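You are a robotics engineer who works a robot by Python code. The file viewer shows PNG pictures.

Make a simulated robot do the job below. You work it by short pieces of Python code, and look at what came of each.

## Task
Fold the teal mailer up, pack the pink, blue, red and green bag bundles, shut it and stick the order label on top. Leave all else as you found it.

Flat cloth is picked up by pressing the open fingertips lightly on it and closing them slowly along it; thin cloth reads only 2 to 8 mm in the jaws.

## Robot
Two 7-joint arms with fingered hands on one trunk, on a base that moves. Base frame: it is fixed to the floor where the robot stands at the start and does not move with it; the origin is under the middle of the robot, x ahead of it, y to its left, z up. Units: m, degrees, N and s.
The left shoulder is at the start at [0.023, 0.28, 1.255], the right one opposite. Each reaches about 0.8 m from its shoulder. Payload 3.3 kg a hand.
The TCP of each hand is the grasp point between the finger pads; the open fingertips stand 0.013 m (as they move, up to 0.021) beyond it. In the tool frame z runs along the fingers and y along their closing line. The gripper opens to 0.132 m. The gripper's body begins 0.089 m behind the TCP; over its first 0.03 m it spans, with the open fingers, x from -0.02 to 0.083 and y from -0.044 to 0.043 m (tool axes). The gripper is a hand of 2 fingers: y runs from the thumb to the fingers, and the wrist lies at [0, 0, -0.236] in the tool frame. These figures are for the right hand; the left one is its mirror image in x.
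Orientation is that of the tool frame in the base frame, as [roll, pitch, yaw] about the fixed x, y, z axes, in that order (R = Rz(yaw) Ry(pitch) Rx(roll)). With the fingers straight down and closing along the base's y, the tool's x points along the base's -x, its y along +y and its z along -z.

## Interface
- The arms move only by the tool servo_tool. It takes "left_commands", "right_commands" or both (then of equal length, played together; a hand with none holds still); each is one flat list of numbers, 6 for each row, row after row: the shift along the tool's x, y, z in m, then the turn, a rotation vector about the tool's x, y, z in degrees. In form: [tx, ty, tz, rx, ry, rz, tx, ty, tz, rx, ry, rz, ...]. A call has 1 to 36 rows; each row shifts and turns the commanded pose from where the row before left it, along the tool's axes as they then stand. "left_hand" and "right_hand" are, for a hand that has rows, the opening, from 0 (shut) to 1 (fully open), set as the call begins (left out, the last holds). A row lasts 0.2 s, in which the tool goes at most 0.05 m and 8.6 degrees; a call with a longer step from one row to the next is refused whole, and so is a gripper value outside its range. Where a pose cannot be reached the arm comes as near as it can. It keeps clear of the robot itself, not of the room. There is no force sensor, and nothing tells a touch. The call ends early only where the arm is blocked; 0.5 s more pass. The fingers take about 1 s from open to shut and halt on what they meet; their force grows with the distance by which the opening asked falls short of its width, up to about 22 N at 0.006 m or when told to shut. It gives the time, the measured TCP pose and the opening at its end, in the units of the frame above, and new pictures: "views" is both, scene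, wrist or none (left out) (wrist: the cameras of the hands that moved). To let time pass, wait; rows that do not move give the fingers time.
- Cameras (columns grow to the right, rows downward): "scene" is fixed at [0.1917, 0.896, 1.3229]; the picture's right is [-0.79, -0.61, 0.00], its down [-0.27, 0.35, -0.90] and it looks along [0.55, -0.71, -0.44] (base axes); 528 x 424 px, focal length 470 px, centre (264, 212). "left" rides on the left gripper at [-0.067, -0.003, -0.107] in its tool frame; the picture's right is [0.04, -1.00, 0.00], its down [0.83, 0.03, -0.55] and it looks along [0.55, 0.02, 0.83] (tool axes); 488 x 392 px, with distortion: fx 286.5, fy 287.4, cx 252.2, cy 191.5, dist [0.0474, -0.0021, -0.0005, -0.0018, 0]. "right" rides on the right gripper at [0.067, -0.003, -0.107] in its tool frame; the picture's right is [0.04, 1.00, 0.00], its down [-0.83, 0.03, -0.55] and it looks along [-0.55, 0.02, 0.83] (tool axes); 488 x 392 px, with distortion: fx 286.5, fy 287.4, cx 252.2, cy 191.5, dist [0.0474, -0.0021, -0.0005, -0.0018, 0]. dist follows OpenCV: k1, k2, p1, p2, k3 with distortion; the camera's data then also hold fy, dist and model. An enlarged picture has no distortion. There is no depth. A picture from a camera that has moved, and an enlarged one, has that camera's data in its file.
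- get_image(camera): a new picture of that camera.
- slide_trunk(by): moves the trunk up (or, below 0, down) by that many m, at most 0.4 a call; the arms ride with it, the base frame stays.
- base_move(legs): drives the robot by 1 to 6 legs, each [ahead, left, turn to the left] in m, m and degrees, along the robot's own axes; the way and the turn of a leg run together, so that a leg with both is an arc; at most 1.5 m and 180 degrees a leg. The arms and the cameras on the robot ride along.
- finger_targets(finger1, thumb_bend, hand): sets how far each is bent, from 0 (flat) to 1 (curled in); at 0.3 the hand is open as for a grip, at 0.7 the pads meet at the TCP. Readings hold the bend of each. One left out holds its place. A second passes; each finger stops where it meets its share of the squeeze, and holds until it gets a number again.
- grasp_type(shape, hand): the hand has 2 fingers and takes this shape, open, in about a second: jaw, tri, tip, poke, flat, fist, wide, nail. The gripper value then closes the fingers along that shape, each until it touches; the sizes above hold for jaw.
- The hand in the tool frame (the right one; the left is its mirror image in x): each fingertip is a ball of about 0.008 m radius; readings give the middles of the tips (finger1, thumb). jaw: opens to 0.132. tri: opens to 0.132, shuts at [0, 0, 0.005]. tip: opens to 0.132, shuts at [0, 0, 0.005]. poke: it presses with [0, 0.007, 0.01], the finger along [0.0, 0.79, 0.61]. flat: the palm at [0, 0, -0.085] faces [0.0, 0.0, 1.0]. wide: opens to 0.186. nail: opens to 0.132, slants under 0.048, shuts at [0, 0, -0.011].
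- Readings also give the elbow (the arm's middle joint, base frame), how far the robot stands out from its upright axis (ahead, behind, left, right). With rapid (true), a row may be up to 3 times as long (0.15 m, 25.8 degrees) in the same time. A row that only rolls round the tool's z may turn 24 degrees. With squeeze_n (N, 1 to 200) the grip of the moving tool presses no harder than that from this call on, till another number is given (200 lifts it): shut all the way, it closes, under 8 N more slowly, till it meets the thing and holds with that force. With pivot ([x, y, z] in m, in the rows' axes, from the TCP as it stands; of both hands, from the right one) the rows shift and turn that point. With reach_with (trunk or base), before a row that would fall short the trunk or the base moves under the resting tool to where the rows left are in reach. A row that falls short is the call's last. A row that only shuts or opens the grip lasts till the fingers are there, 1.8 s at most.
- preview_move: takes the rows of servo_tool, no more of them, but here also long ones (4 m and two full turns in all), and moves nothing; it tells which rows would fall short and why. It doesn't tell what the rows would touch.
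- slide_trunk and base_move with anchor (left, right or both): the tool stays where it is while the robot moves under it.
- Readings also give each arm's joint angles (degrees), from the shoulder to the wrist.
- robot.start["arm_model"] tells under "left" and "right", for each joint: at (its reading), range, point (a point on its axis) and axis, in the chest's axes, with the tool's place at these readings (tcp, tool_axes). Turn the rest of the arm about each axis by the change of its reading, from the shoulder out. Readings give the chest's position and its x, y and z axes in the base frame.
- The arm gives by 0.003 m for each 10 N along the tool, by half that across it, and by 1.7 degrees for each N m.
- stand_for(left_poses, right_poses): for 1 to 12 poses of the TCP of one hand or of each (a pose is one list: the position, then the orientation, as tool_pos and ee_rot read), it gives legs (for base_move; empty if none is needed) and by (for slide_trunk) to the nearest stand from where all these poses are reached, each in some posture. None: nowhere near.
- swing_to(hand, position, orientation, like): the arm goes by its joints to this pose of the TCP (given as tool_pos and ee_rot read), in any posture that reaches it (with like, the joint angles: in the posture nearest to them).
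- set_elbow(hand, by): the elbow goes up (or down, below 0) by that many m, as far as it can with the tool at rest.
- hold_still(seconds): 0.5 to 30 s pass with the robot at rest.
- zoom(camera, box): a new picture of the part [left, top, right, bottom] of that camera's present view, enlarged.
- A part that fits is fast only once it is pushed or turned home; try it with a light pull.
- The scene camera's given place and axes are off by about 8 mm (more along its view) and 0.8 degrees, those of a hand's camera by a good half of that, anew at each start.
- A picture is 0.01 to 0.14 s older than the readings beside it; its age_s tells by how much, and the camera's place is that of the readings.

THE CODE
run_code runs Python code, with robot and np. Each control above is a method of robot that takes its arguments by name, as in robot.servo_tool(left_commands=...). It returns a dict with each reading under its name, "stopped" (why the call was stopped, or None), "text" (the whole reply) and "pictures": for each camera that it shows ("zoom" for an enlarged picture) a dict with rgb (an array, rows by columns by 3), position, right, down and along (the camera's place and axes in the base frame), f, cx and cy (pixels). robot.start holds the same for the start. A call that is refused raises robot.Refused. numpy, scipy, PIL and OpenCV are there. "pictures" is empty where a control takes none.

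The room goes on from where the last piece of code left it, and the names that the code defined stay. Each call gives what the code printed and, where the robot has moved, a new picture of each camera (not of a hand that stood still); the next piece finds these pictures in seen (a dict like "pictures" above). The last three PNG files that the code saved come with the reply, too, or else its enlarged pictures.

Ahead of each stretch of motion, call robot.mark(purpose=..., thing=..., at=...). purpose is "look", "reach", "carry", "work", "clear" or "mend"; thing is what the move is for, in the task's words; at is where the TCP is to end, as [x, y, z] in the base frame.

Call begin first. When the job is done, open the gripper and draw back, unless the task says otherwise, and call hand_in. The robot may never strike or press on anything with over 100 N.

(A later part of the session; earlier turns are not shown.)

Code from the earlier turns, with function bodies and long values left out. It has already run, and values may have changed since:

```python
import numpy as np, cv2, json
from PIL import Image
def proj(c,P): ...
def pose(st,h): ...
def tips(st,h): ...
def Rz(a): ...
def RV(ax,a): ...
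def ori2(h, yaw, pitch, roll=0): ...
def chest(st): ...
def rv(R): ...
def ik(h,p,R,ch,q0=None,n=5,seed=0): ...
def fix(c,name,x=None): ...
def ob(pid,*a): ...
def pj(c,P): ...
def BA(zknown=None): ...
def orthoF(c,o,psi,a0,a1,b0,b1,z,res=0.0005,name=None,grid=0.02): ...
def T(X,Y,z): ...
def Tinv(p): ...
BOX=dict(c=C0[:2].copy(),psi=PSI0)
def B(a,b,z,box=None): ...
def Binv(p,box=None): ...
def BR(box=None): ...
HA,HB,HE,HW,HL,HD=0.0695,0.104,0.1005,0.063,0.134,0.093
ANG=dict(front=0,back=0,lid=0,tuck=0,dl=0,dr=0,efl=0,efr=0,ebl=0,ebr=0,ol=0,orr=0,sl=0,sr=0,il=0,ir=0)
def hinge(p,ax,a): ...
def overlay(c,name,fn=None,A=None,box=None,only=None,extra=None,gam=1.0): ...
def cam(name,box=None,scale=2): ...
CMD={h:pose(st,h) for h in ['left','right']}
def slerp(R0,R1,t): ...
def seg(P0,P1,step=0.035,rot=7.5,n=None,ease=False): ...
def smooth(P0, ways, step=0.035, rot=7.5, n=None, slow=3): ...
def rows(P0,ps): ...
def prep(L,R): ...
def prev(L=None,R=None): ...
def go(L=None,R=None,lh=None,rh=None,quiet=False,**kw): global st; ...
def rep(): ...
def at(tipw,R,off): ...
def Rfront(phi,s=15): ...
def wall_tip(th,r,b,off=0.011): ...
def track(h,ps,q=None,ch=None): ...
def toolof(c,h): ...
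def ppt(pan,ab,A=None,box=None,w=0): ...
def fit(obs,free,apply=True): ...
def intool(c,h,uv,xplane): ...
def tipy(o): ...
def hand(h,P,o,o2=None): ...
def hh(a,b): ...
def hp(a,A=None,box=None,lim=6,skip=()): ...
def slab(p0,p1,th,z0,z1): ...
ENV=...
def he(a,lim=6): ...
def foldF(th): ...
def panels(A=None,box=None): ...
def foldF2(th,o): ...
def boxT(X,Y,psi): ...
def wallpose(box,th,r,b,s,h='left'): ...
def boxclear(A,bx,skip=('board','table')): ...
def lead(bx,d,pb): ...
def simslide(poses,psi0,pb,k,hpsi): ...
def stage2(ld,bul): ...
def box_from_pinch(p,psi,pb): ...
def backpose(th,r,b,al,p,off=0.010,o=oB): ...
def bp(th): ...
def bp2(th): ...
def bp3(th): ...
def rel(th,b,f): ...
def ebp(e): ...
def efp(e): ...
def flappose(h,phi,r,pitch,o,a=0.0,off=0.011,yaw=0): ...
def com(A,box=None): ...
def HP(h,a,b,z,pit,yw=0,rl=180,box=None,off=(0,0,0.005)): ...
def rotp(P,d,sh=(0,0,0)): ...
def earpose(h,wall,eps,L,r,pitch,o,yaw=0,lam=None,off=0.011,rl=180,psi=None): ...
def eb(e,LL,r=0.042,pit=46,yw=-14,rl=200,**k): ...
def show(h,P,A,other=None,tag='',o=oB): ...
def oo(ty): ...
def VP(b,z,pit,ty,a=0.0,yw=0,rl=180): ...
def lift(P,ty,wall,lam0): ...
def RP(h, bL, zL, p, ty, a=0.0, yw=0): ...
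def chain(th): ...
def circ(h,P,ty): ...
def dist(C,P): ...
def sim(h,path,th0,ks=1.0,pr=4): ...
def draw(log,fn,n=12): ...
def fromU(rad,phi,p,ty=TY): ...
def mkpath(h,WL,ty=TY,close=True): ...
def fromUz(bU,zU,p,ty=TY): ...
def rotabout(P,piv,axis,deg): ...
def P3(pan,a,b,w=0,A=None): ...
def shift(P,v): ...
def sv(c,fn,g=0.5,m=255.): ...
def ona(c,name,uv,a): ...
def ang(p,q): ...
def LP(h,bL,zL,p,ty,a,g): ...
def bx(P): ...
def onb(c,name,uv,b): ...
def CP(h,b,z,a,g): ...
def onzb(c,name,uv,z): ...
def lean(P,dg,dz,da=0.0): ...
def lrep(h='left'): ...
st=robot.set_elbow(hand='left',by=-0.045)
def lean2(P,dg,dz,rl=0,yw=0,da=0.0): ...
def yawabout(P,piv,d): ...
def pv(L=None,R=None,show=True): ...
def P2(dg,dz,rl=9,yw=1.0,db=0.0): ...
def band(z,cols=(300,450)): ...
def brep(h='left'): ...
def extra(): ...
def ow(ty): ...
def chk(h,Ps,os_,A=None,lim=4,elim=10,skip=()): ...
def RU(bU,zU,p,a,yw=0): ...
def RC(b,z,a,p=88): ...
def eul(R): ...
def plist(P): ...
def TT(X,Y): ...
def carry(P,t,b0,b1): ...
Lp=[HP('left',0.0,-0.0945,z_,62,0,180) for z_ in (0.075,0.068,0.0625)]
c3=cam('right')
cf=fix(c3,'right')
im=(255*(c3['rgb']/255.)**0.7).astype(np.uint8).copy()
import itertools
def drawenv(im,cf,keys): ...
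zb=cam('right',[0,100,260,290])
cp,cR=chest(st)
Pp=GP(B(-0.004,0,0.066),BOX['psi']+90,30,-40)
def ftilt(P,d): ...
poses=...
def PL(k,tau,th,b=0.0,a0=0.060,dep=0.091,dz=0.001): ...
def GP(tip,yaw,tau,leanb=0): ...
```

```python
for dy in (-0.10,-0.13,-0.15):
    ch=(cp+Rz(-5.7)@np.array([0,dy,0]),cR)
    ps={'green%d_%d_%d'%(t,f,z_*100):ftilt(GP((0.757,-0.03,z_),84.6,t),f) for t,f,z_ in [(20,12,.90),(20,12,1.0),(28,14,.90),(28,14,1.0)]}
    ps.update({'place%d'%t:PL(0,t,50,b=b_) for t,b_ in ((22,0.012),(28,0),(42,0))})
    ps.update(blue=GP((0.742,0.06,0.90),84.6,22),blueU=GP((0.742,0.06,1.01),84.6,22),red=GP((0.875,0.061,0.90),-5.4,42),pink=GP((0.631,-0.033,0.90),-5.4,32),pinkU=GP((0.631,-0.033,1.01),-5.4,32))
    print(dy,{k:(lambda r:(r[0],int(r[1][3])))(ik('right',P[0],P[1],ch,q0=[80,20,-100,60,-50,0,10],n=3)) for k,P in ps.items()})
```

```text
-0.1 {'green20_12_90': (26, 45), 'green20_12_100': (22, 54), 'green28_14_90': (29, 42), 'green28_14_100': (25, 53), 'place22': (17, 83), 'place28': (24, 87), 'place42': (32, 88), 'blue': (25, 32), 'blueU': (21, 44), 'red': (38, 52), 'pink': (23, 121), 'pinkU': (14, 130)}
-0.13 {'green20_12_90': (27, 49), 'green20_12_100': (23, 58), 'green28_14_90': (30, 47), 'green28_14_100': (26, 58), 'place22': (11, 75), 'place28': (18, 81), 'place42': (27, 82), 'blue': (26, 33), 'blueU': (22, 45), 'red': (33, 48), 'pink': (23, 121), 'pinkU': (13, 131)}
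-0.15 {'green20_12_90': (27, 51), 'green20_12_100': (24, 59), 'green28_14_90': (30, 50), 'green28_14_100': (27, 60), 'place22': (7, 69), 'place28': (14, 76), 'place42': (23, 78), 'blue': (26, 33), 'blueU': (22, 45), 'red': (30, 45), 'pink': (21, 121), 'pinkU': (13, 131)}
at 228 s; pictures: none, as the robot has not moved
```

```python
for dy in (0.0,-0.05):
    ch=(cp+Rz(-5.7)@np.array([0,dy,0]),cR)
    ps={'green%d_%d_%d'%(t,f,z_*100):ftilt(GP((0.757,-0.03,z_),84.6,t),f) for t,f,z_ in [(0,12,.90),(10,12,.90),(10,18,0.90),(10,18,1.0),(20,18,.9)]}
    ps.update({'place%d'%t:PL(0,t,50,b=b_) for t,b_ in ((0,0),(10,0.0),(22,0.012),(42,0))})
    ps.update(blue=GP((0.742,0.06,0.90),84.6,15),blue8=ftilt(GP((0.742,0.06,0.90),84.6,15),8),blueU=GP((0.742,0.06,1.01),84.6,15),red=GP((0.875,0.061,0.90),-5.4,42),pink=GP((0.631,-0.033,0.90),-5.4,20),pinkU=GP((0.631,-0.033,1.01),-5.4,20))
    print(dy,{k:(lambda r:(r[0],int(r[1][3])))(ik('right',P[0],P[1],ch,q0=[80,20,-100,60,-50,0,10],n=3)) for k,P in ps.items()})
```

```text
0.0 {'green0_12_90': (20, 44), 'green10_12_90': (23, 33), 'green10_18_90': (26, 53), 'green10_18_100': (21, 60), 'green20_18_90': (28, 39), 'place0': (22, 93), 'place10': (27, 98), 'place22': (36, 102), 'place42': (43, 101), 'blue': (13, 28), 'blue8': (23, 52), 'blueU': (8, 37), 'red': (46, 56), 'pink': (23, 105), 'pinkU': (14, 111)}
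-0.05 {'green0_12_90': (20, 50), 'green10_12_90': (23, 46), 'green10_18_90': (27, 61), 'green10_18_100': (22, 67), 'green20_18_90': (29, 52), 'place0': (12, 82), 'place10': (19, 89), 'place22': (27, 93), 'place42': (42, 96), 'blue': (21, 31), 'blue8': (24, 57), 'blueU': (15, 42), 'red': (45, 56), 'pink': (22, 109), 'pinkU': (16, 115)}
at 228 s; pictures: none, as the robot has not moved
```

```python
Lw=HP('left',-0.005,0.155,0.125,76,0,180)
Ls=[HP('left',0.0,-0.0945,0.078,62,0,180)]
Ls+=smooth(Ls[0],[HP('left',-0.002,-0.07,0.105,64,0,180),Lw],step=0.04,slow=2)
Pg=GP((0.633,-0.033,0.899),-5.4,22)
Ppre=shift(Pg,np.array([-0.012,0.001,0.038]))
Rs=smooth(CMD['right'],[shift(Ppre,np.array([-0.003,0.012,0.03])),Ppre],step=0.035,slow=2,n=len(Ls))
chk('left',Ls[1:],0.2);chk('right',Rs,0.22)
if pv(Ls,Rs):
    robot.mark(purpose='reach',thing='pink bag bundle',at=Pg[0].tolist())
    go(Ls,Rs,lh=0.3);print(extra())
    c3=cam('right');cf=fix(c3,'right');im=(255*(c3['rgb']/255.)**0.7).astype(np.uint8).copy();drawenv(im,cf,['pink','blue','red','green']);Image.fromarray(im).save('r.png')
    c2=cam('left');overlay(c2,'left','l.png',gam=0.6)
```

```text
9 rows | ['every row is in reach']
t 231.1 chest [0.2546, 0.421, 1.2518] stopped None
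  left [0.664  0.5547 0.9438] err mm [-0.3 -2.6  0.7] deg [ 0.2 -0.4  0.1] gap 0.0392 q [93.7, 32.9, -96.8, 100.0, -71.2, 5.8, -19.1] el [0.5696, 0.8048, 1.2619]
  right [ 0.6184 -0.0332  0.9423] err mm [-0.7 -1.4  0.7] deg [0.2 0.2 0.3] gap 0.0304 q [110.9, 68.1, -122.5, 114.5, -58.3, -14.0, 42.1] el [0.3418, -0.1335, 1.2837]
{}
at 231 s; pictures: scene, right, left, r.png, l.png
```

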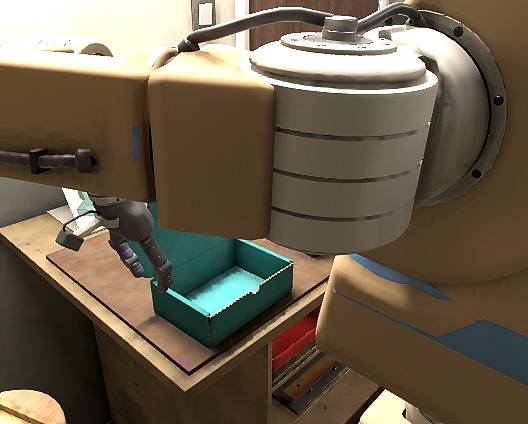

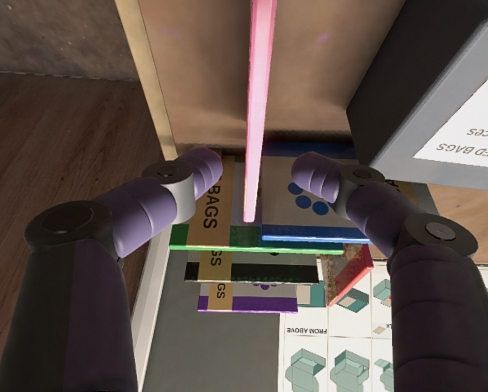

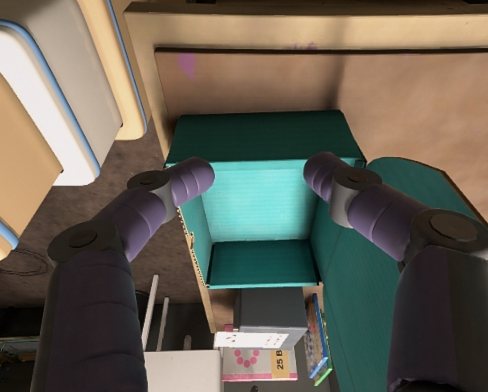

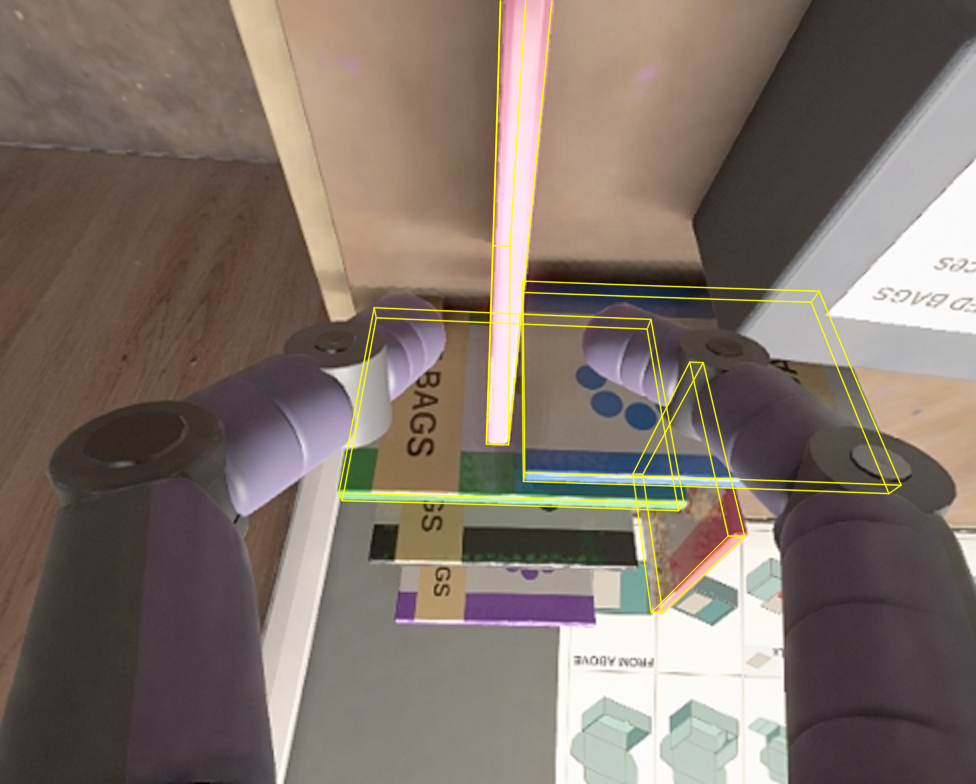

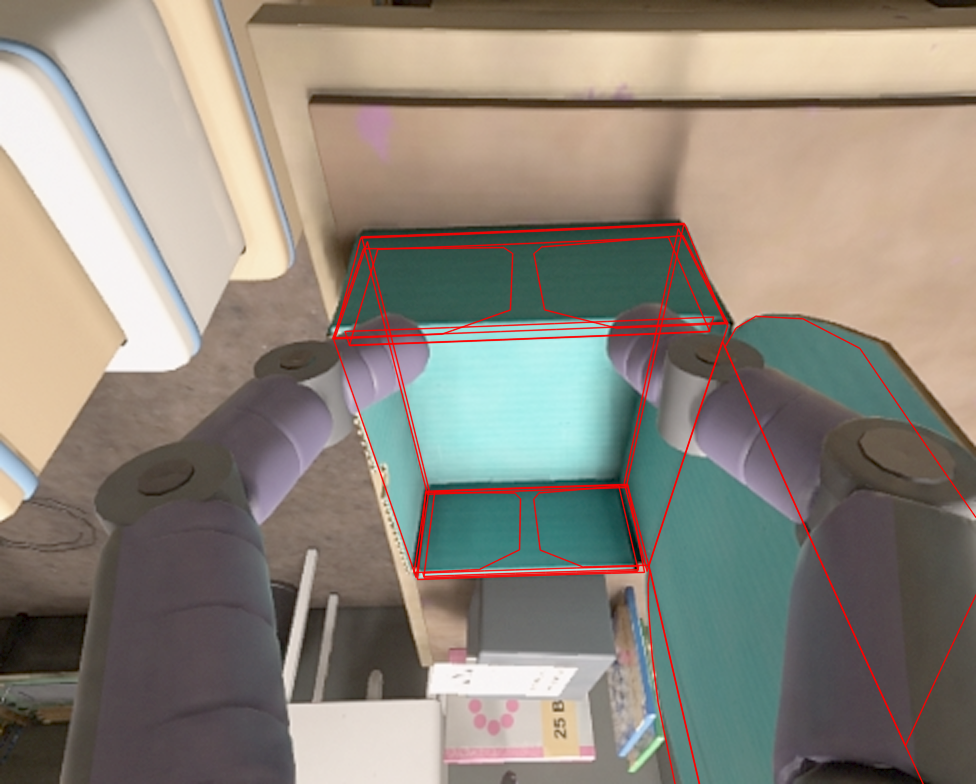

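```python
def bundle_rel(key,P):
    c,R,hs=ENV[key];pts=[c+R@np.array([x,0,z]) for x in np.linspace(-0.071,0.071,9) for z in np.linspace(-0.0485,0.0485,7)]
    return (np.array(pts)-P[0])@P[1]
def bchk(rel,Ps,skip=(),lim=6):
    for i,P in enumerate(Ps):
        S=np.c_[rel@P[1].T+P[0],np.full(len(rel),0.004)];a=(S,['b']*len(S))
        r1=hp(a,ANG,lim=lim);r2=[x for x in he(a,lim=lim) if x[0] not in skip and x[0]!='table']
        if r1 or r2: print('  bundle',i,r1,r2)
Pg=GP((0.6325,-0.0322,0.900),-5.4,22)
rel=bundle_rel('pink',Pg)
def carry_path(Pg,k,tau,mids,th=50,b=0.0):
    Pe=PL(k,tau,th,b=b)
    Pa=shift(PL(k,tau,th+16,b=b-0.012,a0=0.035),np.array([0,0,0.075-0.008*k]))
    Pb=shift(PL(k,tau,th+6,b=b,a0=0.052),np.array([0,0,0.025]))
    return smooth(Pg,mids+[Pa,Pb,Pe],step=0.04,rot=7.5,slow=3)
mids=[shift(Pg,np.array([0,0,0.06])),GP((0.635,-0.012,1.0),10,22),GP((0.64,0.19,1.003),75,22,-10)]
Rc=carry_path(Pg,0,22,mids);print(len(Rc));bchk(rel,Rc,skip=('pink',));chk('right',Rc[2:],0.03)
al=hand('left',CMD['left'],0.3);print(min(hh(hand('right',P,0.03),al)[0] for P in Rc))
Rs=smooth(CMD['right'],[Pg],step=0.025,slow=2)
if pv(None,Rs+Rc):
    go(None,Rs,quiet=True)
    go(None,[Pg],rh=0.0,squeeze_n=14);print(extra())
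    c3=cam('right');sv(c3,'r.png',0.7)
```

```text
21
  bundle 20 [('base', 'b', 4), ('back', 'b', 4)] []
141
24 rows | ['every row is in reach']
t 233.7 chest [0.2549, 0.4209, 1.2518] stopped None
  left [0.6642 0.5547 0.9437] err mm [-0.1 -2.6  0.6] deg [ 0.2 -0.4  0.1] gap 0.0392 q [93.7, 32.9, -96.8, 100.1, -71.2, 5.7, -19.1] el [0.5691, 0.8078, 1.2631]
  right [ 0.6302 -0.032   0.9033] err mm [-0.4  0.  -1.3] deg [0.1 0.1 0.2] gap 0.006 q [103.5, 64.9, -123.3, 109.1, -50.8, -16.1, 39.0] el [0.3578, -0.1259, 1.2702]
{}
at 234 s; pictures: scene, right, r.png
```

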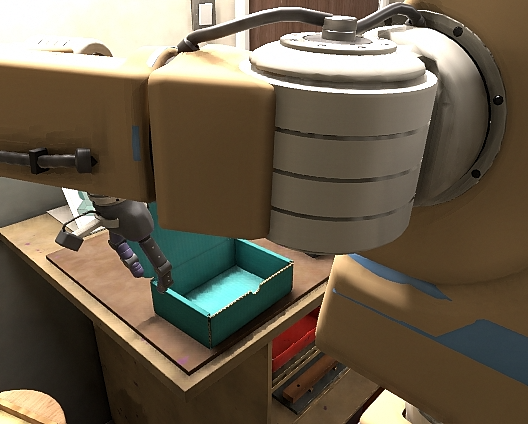

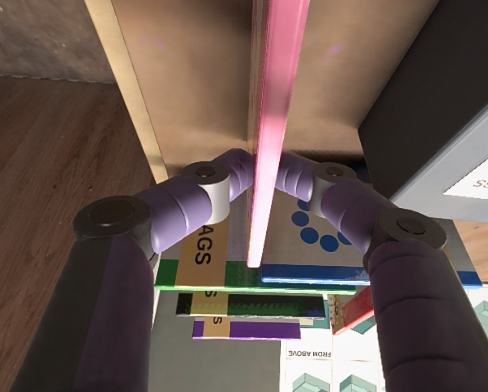

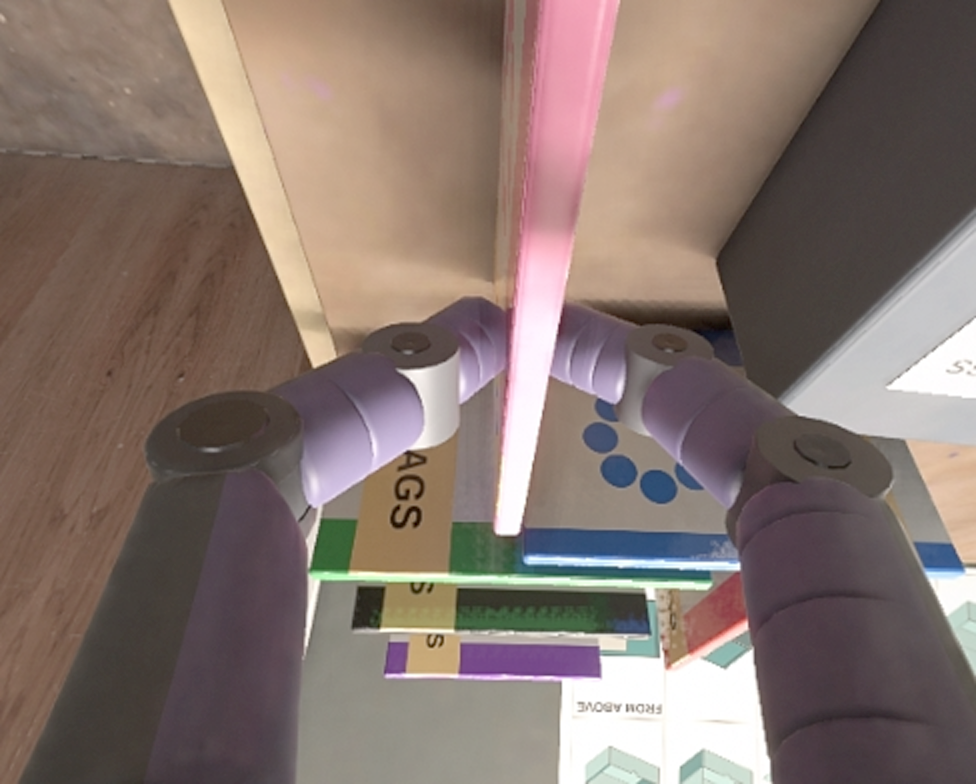

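```python
def carry_path(Pg,k,tau,mids,th=49,b=0.0,dz=-0.002,f=0):
    def Q(th_,b_,a0,up): 
        P=PL(k,tau,th_,b=b_,a0=a0,dz=dz)
        if f: P=lean_b(P,f)
        return shift(P,np.array([0,0,up]))
    return smooth(Pg,mids+[Q(th+16,b-0.012,0.035,0.078-0.008*k),Q(th+6,b,0.052,0.027),Q(th,b,0.060,0)],step=0.04,rot=7.5,slow=3)
def lean_b(P,d):
    tc=P[0]+P[1]@np.array([0,0,0.005]);return at(tc,RV(BR()@np.array([0,1.,0]),-d)@P[1],[0,0,0.005])
Rc=carry_path(Pg,0,22,mids);bchk(rel,Rc,skip=('pink',));chk('right',Rc[2:],0.03)
if pv(None,Rc):
    robot.mark(purpose='carry',thing='pink bag bundle',at=Rc[-1][0].tolist())
    go(None,Rc);print(extra())
    z2=cam('left',[150,130,370,330]);sv(z2,'l.png',0.6)
    z3=cam('scene',[140,220,310,355]);sv(z3,'b.png',0.6)
```

```text
bundle 20 [('base', 'b', 1), ('back', 'b', 4)] [('board', 'b', 4)]
21 rows | ['every row is in reach']
t 239.2 chest [0.2547, 0.4235, 1.2517] stopped None
  left [0.6649 0.5557 0.9437] err mm [ 0.6 -1.6  0.6] deg [ 0.1 -0.4  0.1] gap 0.0392 q [93.6, 33.0, -96.8, 100.2, -71.1, 5.6, -19.0] el [0.5674, 0.8078, 1.264]
  right [0.6615 0.3983 0.8864] err mm [-0.5 -0.8  0.4] deg [ 0.2 -0.   0.3] gap 0.0055 q [88.8, 3.5, -124.9, 106.9, -28.4, -51.3, -16.9] el [0.5335, 0.1189, 1.2275]
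{}
at 239 s; pictures: scene, right, l.png, b.png
```

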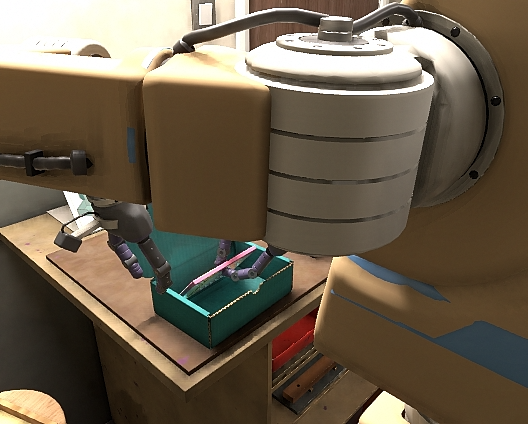

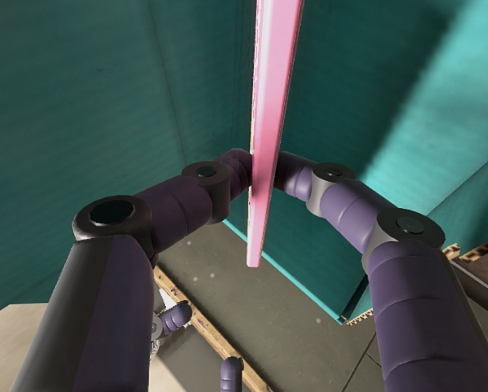

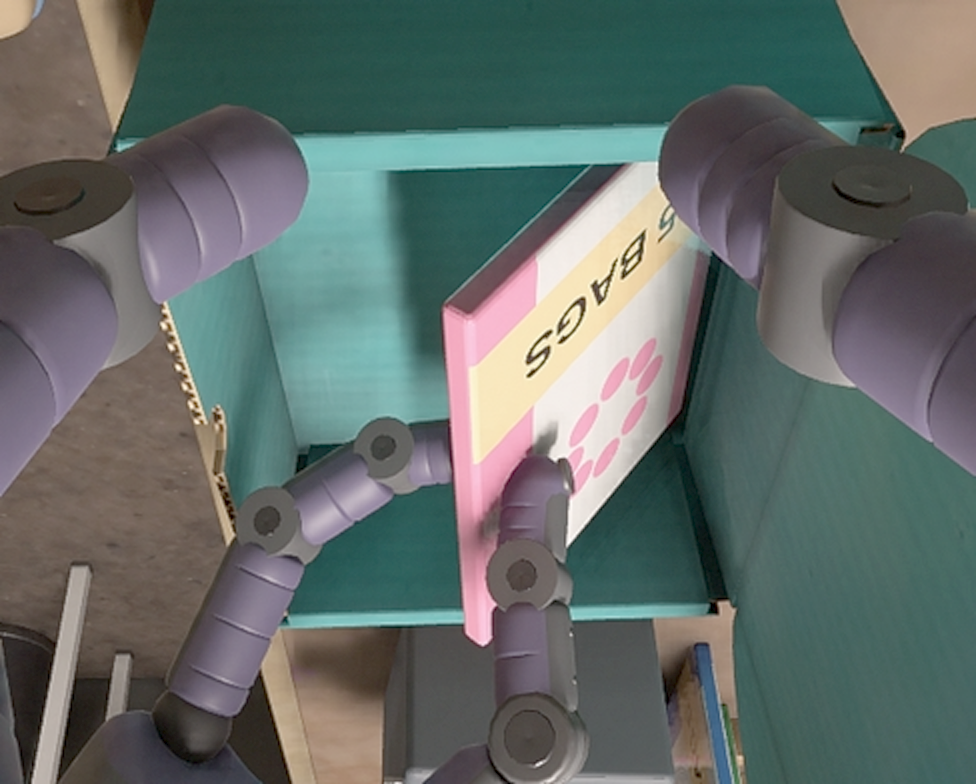

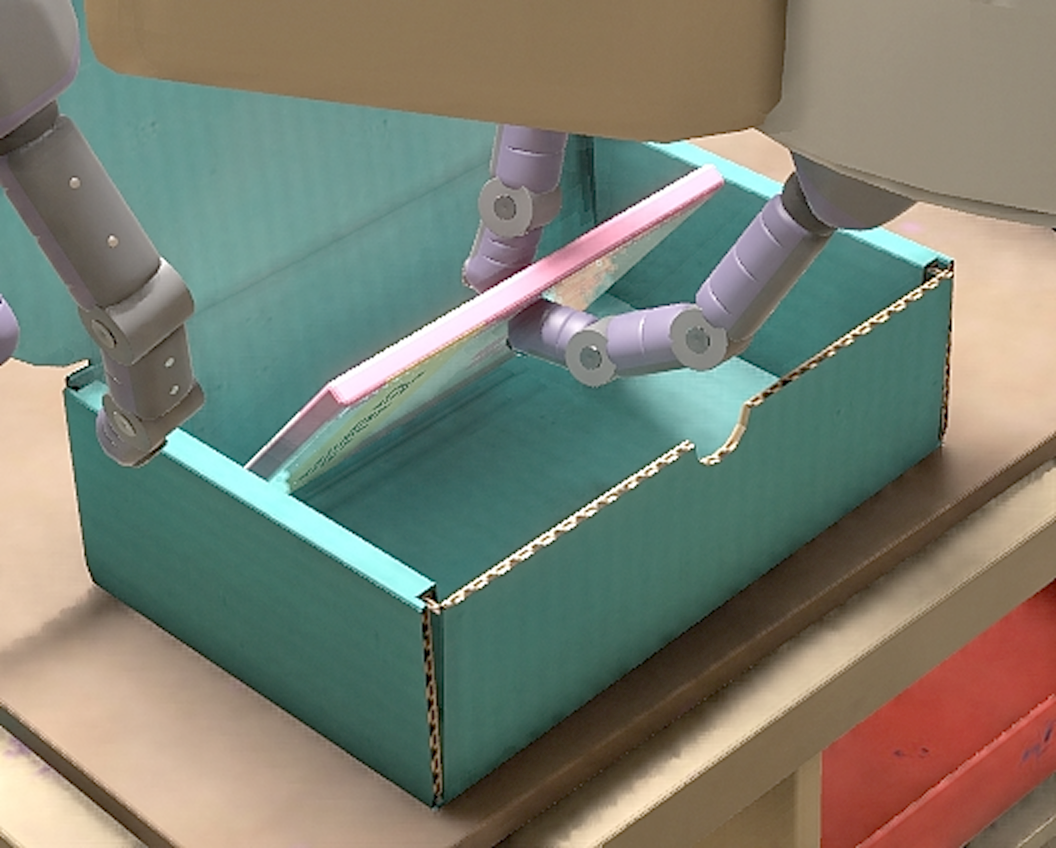

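```python
def LD(k,tau,th,rho,sg,b=0.0,a0=0.060,ty=0.033):
    t=np.radians(th);tip=B(a0-rho*np.cos(t)-0.008*np.sin(t),b,0.008*k+rho*np.sin(t)-0.008*np.cos(t))
    R=GP((0,0,0),BOX['psi']+90,tau,-(90-sg))[1];s_=1 if R[:,1]@(BR()@np.array([-1.,0,0]))>0 else -1
    return at(tip,R,[0,s_*ty,0.005])
def release(k,tau,b=0.0,s0=49):
    ps=[LD(k,tau,th,rho,sg,b) for th,rho,sg in [(38,0.090,s0+7.5),(32,0.092,s0+15),(27,0.096,s0+22.5),(24,0.102,s0+30),(24,0.112,s0+35)]]
    return ps+[shift(ps[-1],np.array([0,-0.002,0.02])),shift(ps[-1],np.array([0.003,-0.012,0.055]))]
Rr=release(0,22);chk('right',Rr,0.376,lim=5)
Pg=ftilt(GP((0.7415,0.060,0.901),84.6,16),6)
Ppre=shift(Pg,np.array([-0.004,-0.006,0.045]))
Rn=smooth(Rr[-1],[shift(Ppre,np.array([-0.02,0.10,0.03])),Ppre],step=0.045,slow=2)
chk('right',Rn,0.376)
print([np.round(np.linalg.norm(b_[0]-a_[0]),3) for a_,b_ in zip([CMD['right']]+Rr,Rr)])
print(he(hand('right',Pg,0.2),lim=12))
if pv(None,Rr+Rn+[Pg]):
    robot.mark(purpose='clear',thing='pink bag bundle',at=Rr[-1][0].tolist())
    go(None,Rr,rh=0.267,quiet=True);print(extra())
    z2=cam('left',[150,130,370,330]);sv(z2,'l.png',0.6)
    z3=cam('scene',[140,220,310,355]);sv(z3,'b.png',0.6)
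```

```text
right 3 [('front', 'f1 l1', 5)] []
   right 4 [('front', 'f1 l1', 2)] []
   right 1 [('dr', 'th l0', 0)] []
   right 2 [('dr', 'th l1', -8)] []
[np.float64(0.009), np.float64(0.011), np.float64(0.01), np.float64(0.008), np.float64(0.008), np.float64(0.02), np.float64(0.037)]
[('blue', 'f1 tip', 8), ('green', 'th l2', 8)]
17 rows | ['every row is in reach']
{}
at 241 s; pictures: scene, right, l.png, b.png
```

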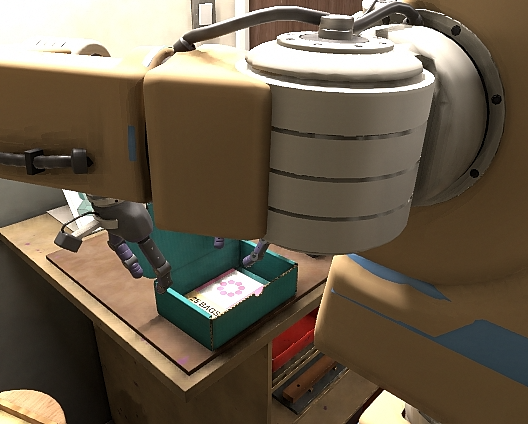

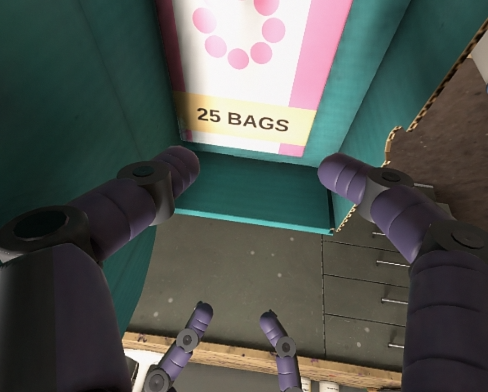

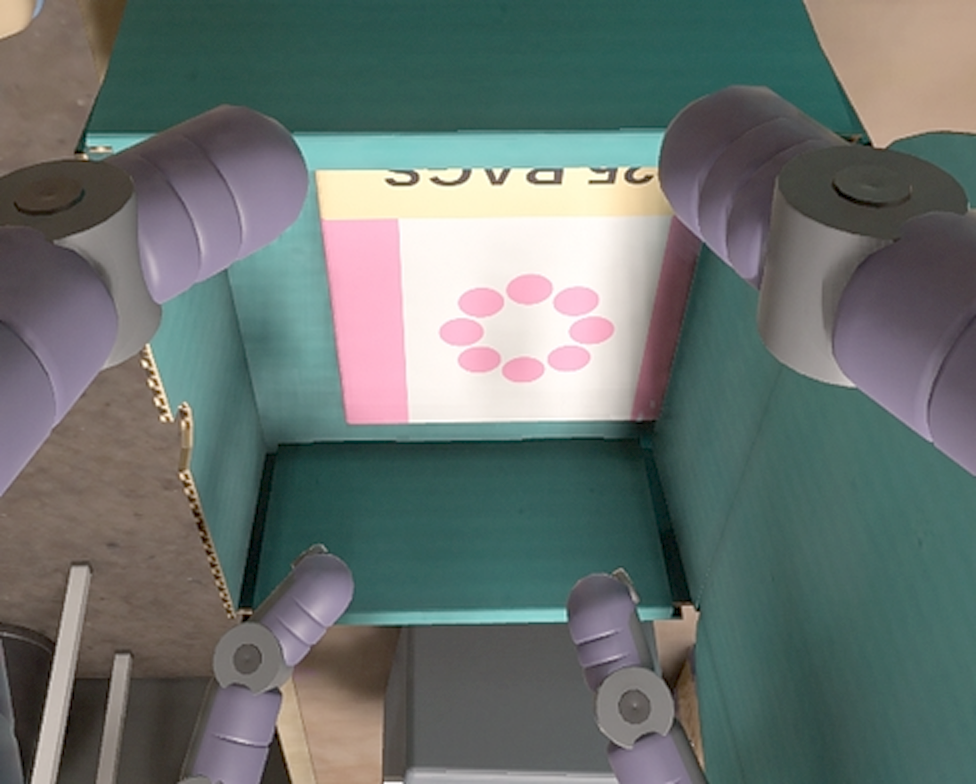

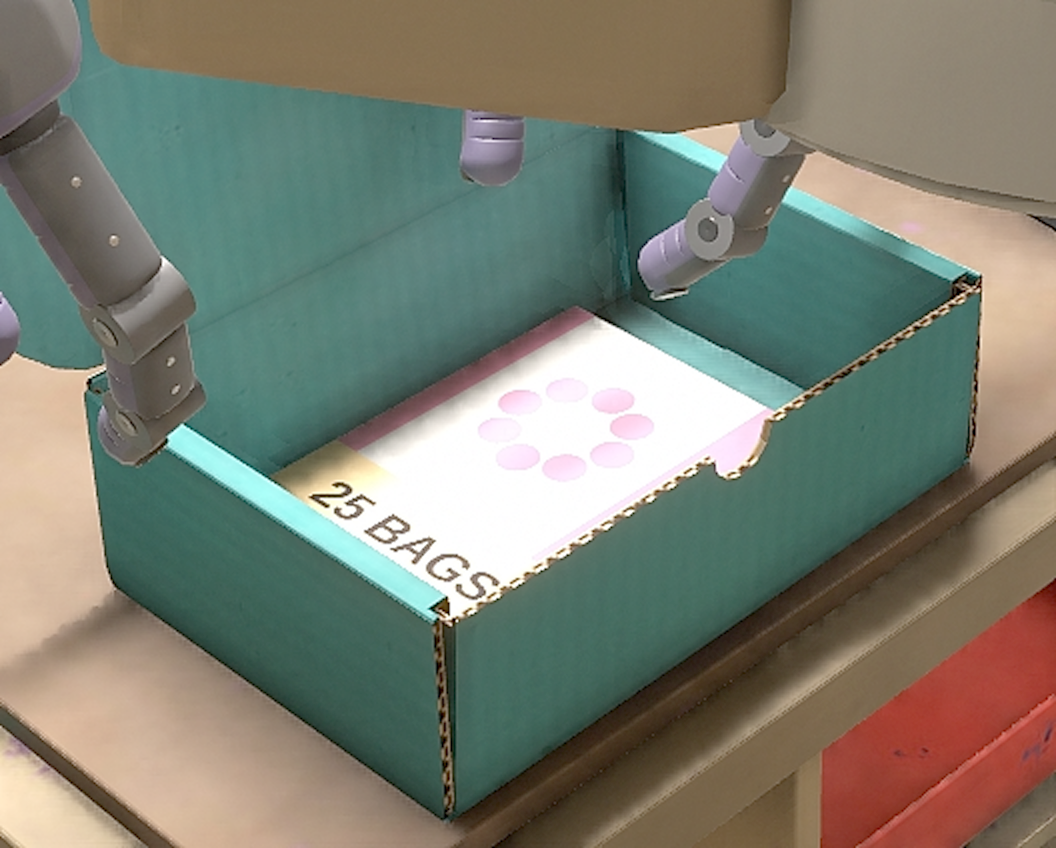

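```python
obs=[('scene',z3,(450,817),'base',(-0.0705,0.104,-0.002)),('scene',z3,(113,588),'base',(0.0705,0.104,-0.003)),('scene',z3,(441,622),'ol',(-0.0705,0.1675,-0.0015)),('scene',z3,(456,622),'front',(-HA-HW,HE,-0.0015)),('scene',z3,(977,287),'front',(-HA-HW,-HE,-0.0015)),('scene',z3,(968,462),'base',(-0.0705,-0.104,-0.002)),
('scene',z3,(88,384),'back',(HA+0.0635,HE,-0.002)),
('left',z2,(265,446),'base',(-0.068,-0.099)),('left',z2,(654,436),'base',(0.068,-0.099)),('left',z2,(232,614),'front',(-HA-HW,-HE,-0.0015)),('left',z2,(697,608),'back',(HA+0.0635,-HE,-0.0015))]
fit(obs,['x','y','psi','front','back'])
print([onzb(z2,'left',uv,0.008) for uv in [(347,422),(659,421),(318,171)]])
def release(k,tau,b=0.0,s0=49):
    ps=[LD(k,tau,th,rho,sg,b) for th,rho,sg in [(40,0.089,s0+7.5),(34,0.091,s0+15),(30,0.095,s0+22.5),(28,0.101,s0+30),(31,0.111,s0+34)]]
    return ps+[shift(ps[-1],np.array([0,-0.002,0.022])),shift(ps[-1],np.array([0.0,-0.012,0.05]))]
chk('right',release(1,16),0.376,lim=12,skip=('base',))
Rn=smooth(CMD['right'],[shift(CMD['right'],np.array([-0.003,-0.15,0.045])),shift(Ppre,np.array([-0.025,0.05,0.025])),Ppre],step=0.045,slow=2)
chk('right',Rn,0.376,lim=15)
if pv(None,Rn+[Pg]):
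    robot.mark(purpose='reach',thing='blue bag bundle',at=Pg[0].tolist())
    go(None,Rn,rh=0.15);print(extra())
    c3=cam('right');cf=fix(c3,'right');im=(255*(c3['rgb']/255.)**0.7).astype(np.uint8).copy();drawenv(im,cf,['blue','red','green']);Image.fromarray(im).save('r.png')
```

```text
delta {'x': np.float64(-9.9), 'y': np.float64(1.1), 'psi': np.float64(-2.0), 'front': np.float64(-0.2), 'back': np.float64(-0.4)} res mm [-0.2  3.4 -0.5  0.7 -1.2  0.6 -0.7  0.5  1.3  0.8  2.5  0.6  0.5  0.6  1.1  3.5  0.2  5.   0.8  4.2  0.5  4.1]
{'c': array([0.652 , 0.4021]), 'psi': np.float64(-4.7765414399835135)} [ 0.0758 -0.152   0.    ] {'front': 87.0, 'back': 86.1, 'lid': 1.9, 'efl': 90.0, 'efr': 90.0, 'ebl': 90.0, 'ebr': 90.0, 'ol': 90.1, 'orr': 90.3, 'sl': 90.0, 'sr': 90.0, 'il': 90.0, 'ir': 90.0, 'dz': 0.0}
[array([-0.0376, -0.0668,  0.008 ]), array([ 0.0645, -0.0689,  0.008 ]), array([-0.0367,  0.0461,  0.008 ])]
   right 0 [('lid', 'th l0', 14)] []
   right 1 [('dr', 'th l0', 12)] []
   right 2 [('dr', 'th l1', 13)] []
11 rows | ['every row is in reach']
t 244.2 chest [0.255, 0.4208, 1.2558] stopped None
  left [0.6638 0.5559 0.9431] err mm [-0.5 -1.4  0. ] deg [ 0.2 -0.4  0.1] gap 0.0392 q [93.1, 32.9, -97.1, 100.1, -70.7, 5.1, -19.2] el [0.5679, 0.8097, 1.2627]
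  right [0.7352 0.0534 0.9503] err mm [-1.7  0.7 -0.5] deg [ 0.3  0.  -0. ] gap 0.0268 q [103.2, 32.5, -125.8, 61.4, -53.2, 33.2, -53.7] el [0.4828, -0.0191, 1.295]
{}
at 244 s; pictures: scene, right, r.png
```

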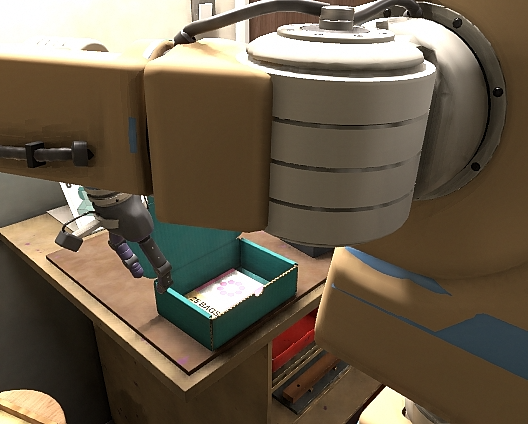

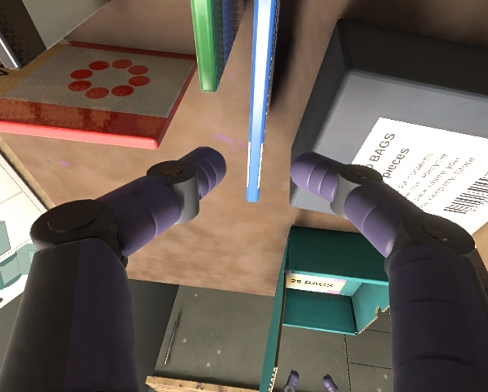

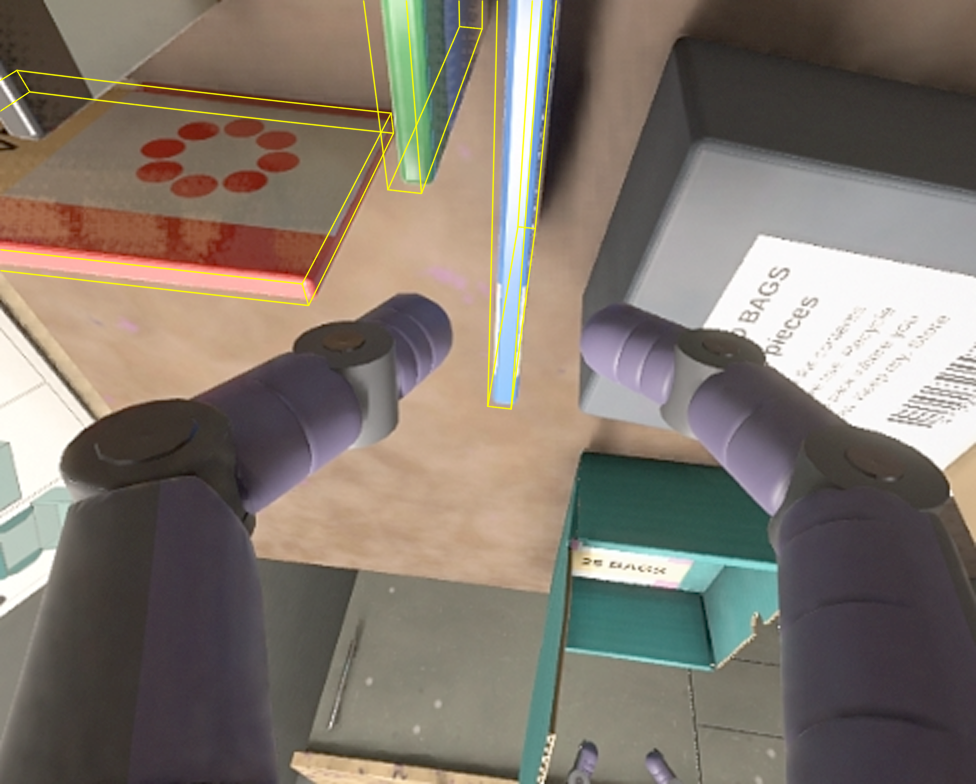

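```python
Pg=ftilt(GP((0.7412,0.057,0.9015),84.6,16),6)
print(he(hand('right',Pg,0.2),lim=12))
rel=bundle_rel('blue',Pg)
mids=[shift(Pg,np.array([-0.001,0,0.05])),shift(Pg,np.array([-0.012,0.012,0.105])),ftilt(GP((0.665,0.16,1.008),85,16,-6),6)]
Rc=carry_path(Pg,1,16,mids,th=58,b=0.016,f=6);print(len(Rc));bchk(rel,Rc,skip=('blue',),lim=8);chk('right',Rc[2:],0.03,lim=8)
Rr=release(1,16,b=0.016,s0=52)
chk('right',[Rc[-1]]+Rr,0.376,lim=10,skip=('base',))
Rs=smooth(CMD['right'],[Pg],step=0.025,slow=2)
if pv(None,Rs+Rc+Rr):
    go(None,Rs,quiet=True)
    go(None,[Pg],rh=0.0,squeeze_n=18);print(extra())
    c3=cam('right');sv(c3,'r.png',0.7)
```

```text
[('blue', 'f1 tip', 8), ('green', 'th l2', 5)]
15
  bundle 13 [('back', 'b', 7)] []
  bundle 14 [('base', 'b', 7), ('back', 'b', 4)] []
25 rows | ['every row is in reach']
t 246.7 chest [0.2551, 0.4207, 1.2558] stopped None
  left [0.6638 0.5558 0.9431] err mm [-0.5 -1.5  0. ] deg [ 0.2 -0.4  0.1] gap 0.0392 q [93.1, 32.9, -97.1, 100.1, -70.7, 5.1, -19.2] el [0.5679, 0.8097, 1.2627]
  right [0.7389 0.0557 0.9056] err mm [-1.7  0.  -0.7] deg [ 0.3  0.  -0. ] gap 0.0055 q [96.7, 30.4, -125.7, 56.8, -48.8, 32.1, -54.2] el [0.4903, -0.0126, 1.2663]
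{}
at 247 s; pictures: scene, right, r.png
```

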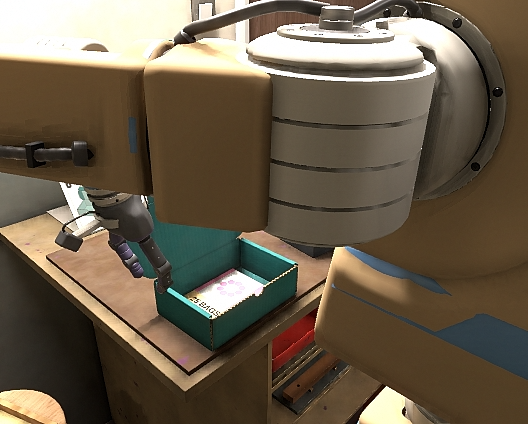

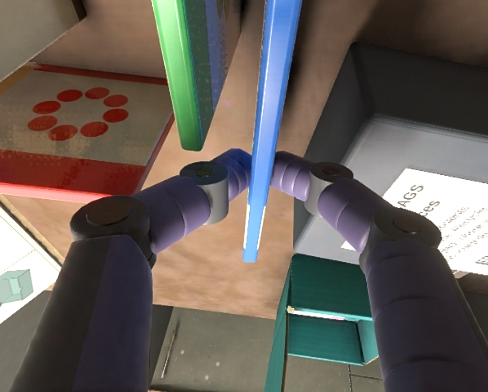

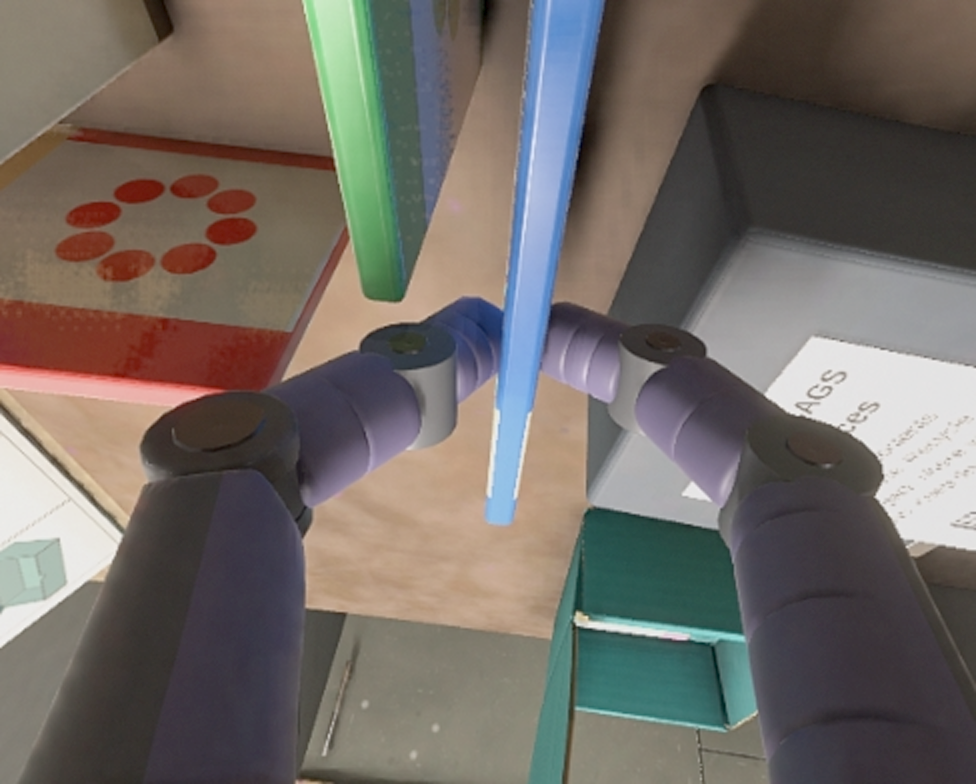

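```python
mids=[shift(Pg,np.array([-0.004,0,0.05])),shift(Pg,np.array([-0.014,0.012,0.105])),ftilt(GP((0.665,0.16,1.008),85,16,-6),6)]
Rc=carry_path(Pg,1,16,mids,th=58,b=0.016,f=6)
print([np.round(Binv(P[0]),3) for P in Rc[-6:]])
robot.mark(purpose='carry',thing='blue bag bundle',at=Rc[-1][0].tolist())
go(None,Rc[:-3]);print(extra())
def bdraw(c,name,rel,fn):
    p,R=pose(st,'right');Q=(rel@R.T+p).reshape(9,7,3);im=overlay(c,name,gam=0.6,only=['base']);cf=fix(c,name)
    E=np.vstack([Q[0],Q[:,-1],Q[-1][::-1],Q[::-1,0]]);cv2.polylines(im,[np.round(proj(cf,E)).astype(np.int32)],True,(255,255,0),1);Image.fromarray(im).save(fn)
z2=cam('left',[130,150,390,392]);bdraw(z2,'left',rel,'l.png')
z3=cam('scene',[140,220,310,355]);bdraw(z3,'scene',rel,'b.png')
```

```text
[array([ 0.017, -0.057,  0.176]), array([ 0.014, -0.018,  0.171]), array([0.013, 0.008, 0.146]), array([0.013, 0.013, 0.118]), array([0.012, 0.015, 0.099]), array([0.012, 0.015, 0.089])]
t 249.6 chest [0.2547, 0.4243, 1.2555] stopped None
  left [0.665  0.5561 0.9428] err mm [ 0.7 -1.2 -0.3] deg [ 0.1 -0.4  0.1] gap 0.0392 q [93.2, 32.8, -97.1, 100.0, -70.8, 5.2, -19.2] el [0.5691, 0.8068, 1.2649]
  right [0.6636 0.4132 0.9584] err mm [-1.6  3.8 -0.3] deg [ 0.4  0.1 -0.1] gap 0.0053 q [101.9, -2.6, -110.0, 100.9, -56.3, -22.0, 6.9] el [0.53, 0.153, 1.3051]
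{}
at 250 s; pictures: scene, right, l.png, b.png
```

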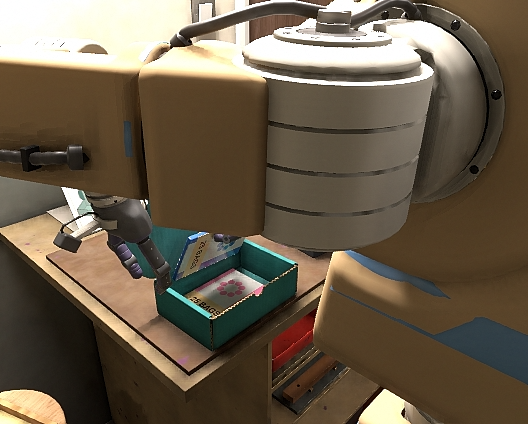

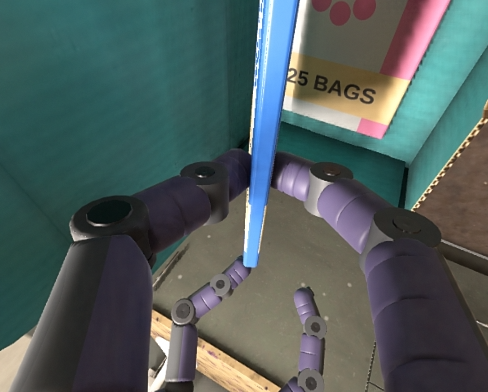

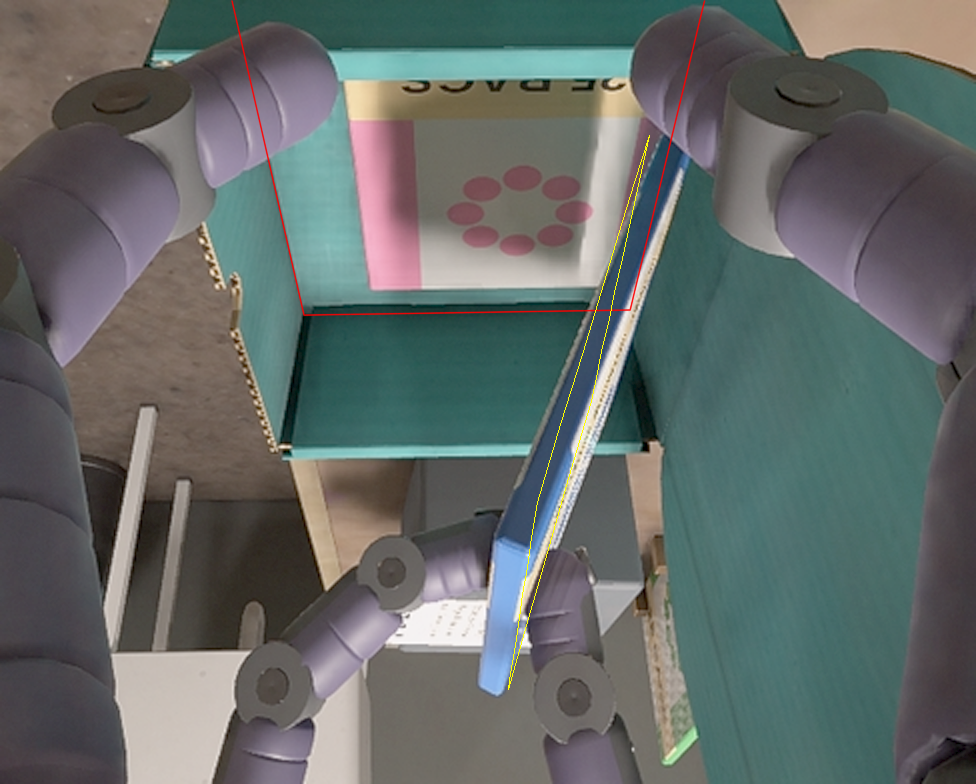

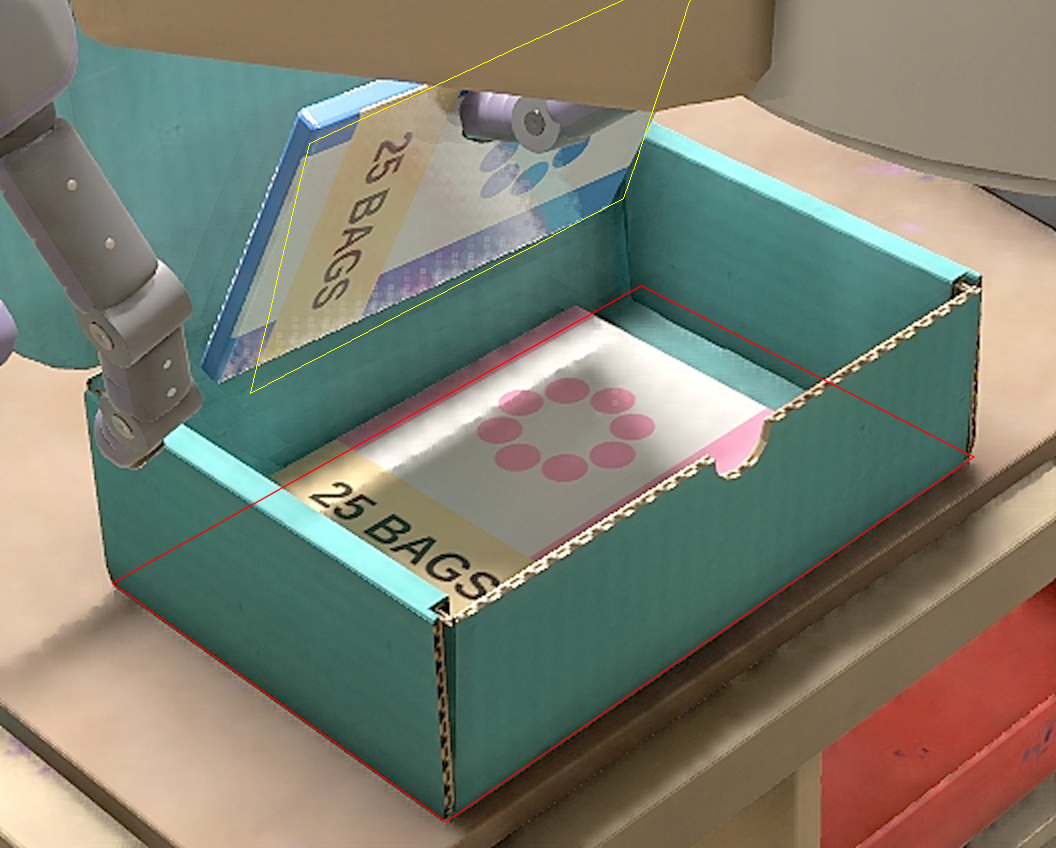

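```python
Rd=[shift(PL(1,16,62,b=0.013,a0=0.050),np.array([0,0,0.03])),shift(PL(1,16,57,b=0.013,a0=0.057),np.array([0,0,0.010])),PL(1,16,55,b=0.013,dz=-0.001)]
Rr=release(1,16,b=0.013,s0=55);Rr=[LD(1,16,th,rho,sg,0.013) for th,rho,sg in [(43,0.089,62),(35,0.091,69),(30,0.095,76),(28,0.101,81),(30,0.111,84)]]
Rr+=[shift(Rr[-1],np.array([0,-0.002,0.022])),shift(Rr[-1],np.array([0.0,-0.012,0.05]))]
chk('right',Rd[-1:]+Rr,0.376,lim=12,skip=('base',))
if pv(None,Rd+Rr):
    go(None,Rd,quiet=True)
    robot.mark(purpose='clear',thing='blue bag bundle',at=Rr[-1][0].tolist())
    go(None,Rr,rh=0.267);print(extra())
    z2=cam('left',[150,130,370,330]);overlay(z2,'left','l.png',gam=0.6,only=['base','front'])
    z3=cam('scene',[140,220,310,355]);overlay(z3,'scene','b.png',gam=0.6,only=['base','front'])
```

```text
10 rows | ['every row is in reach']
t 253.4 chest [0.2548, 0.4229, 1.256] stopped None
  left [0.665  0.5561 0.9428] err mm [ 0.7 -1.2 -0.3] deg [ 0.1 -0.4  0.1] gap 0.0392 q [92.5, 32.9, -96.3, 99.8, -71.3, 4.9, -19.6] el [0.5706, 0.8043, 1.264]
  right [0.6446 0.4032 0.9314] err mm [-0.6  0.9  3.4] deg [ 0.2 -0.2  0.3] gap 0.0485 q [98.7, -0.4, -110.6, 87.2, -53.1, 3.4, -2.5] el [0.5335, 0.1413, 1.2868]
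{}
at 253 s; pictures: scene, right, l.png, b.png
```

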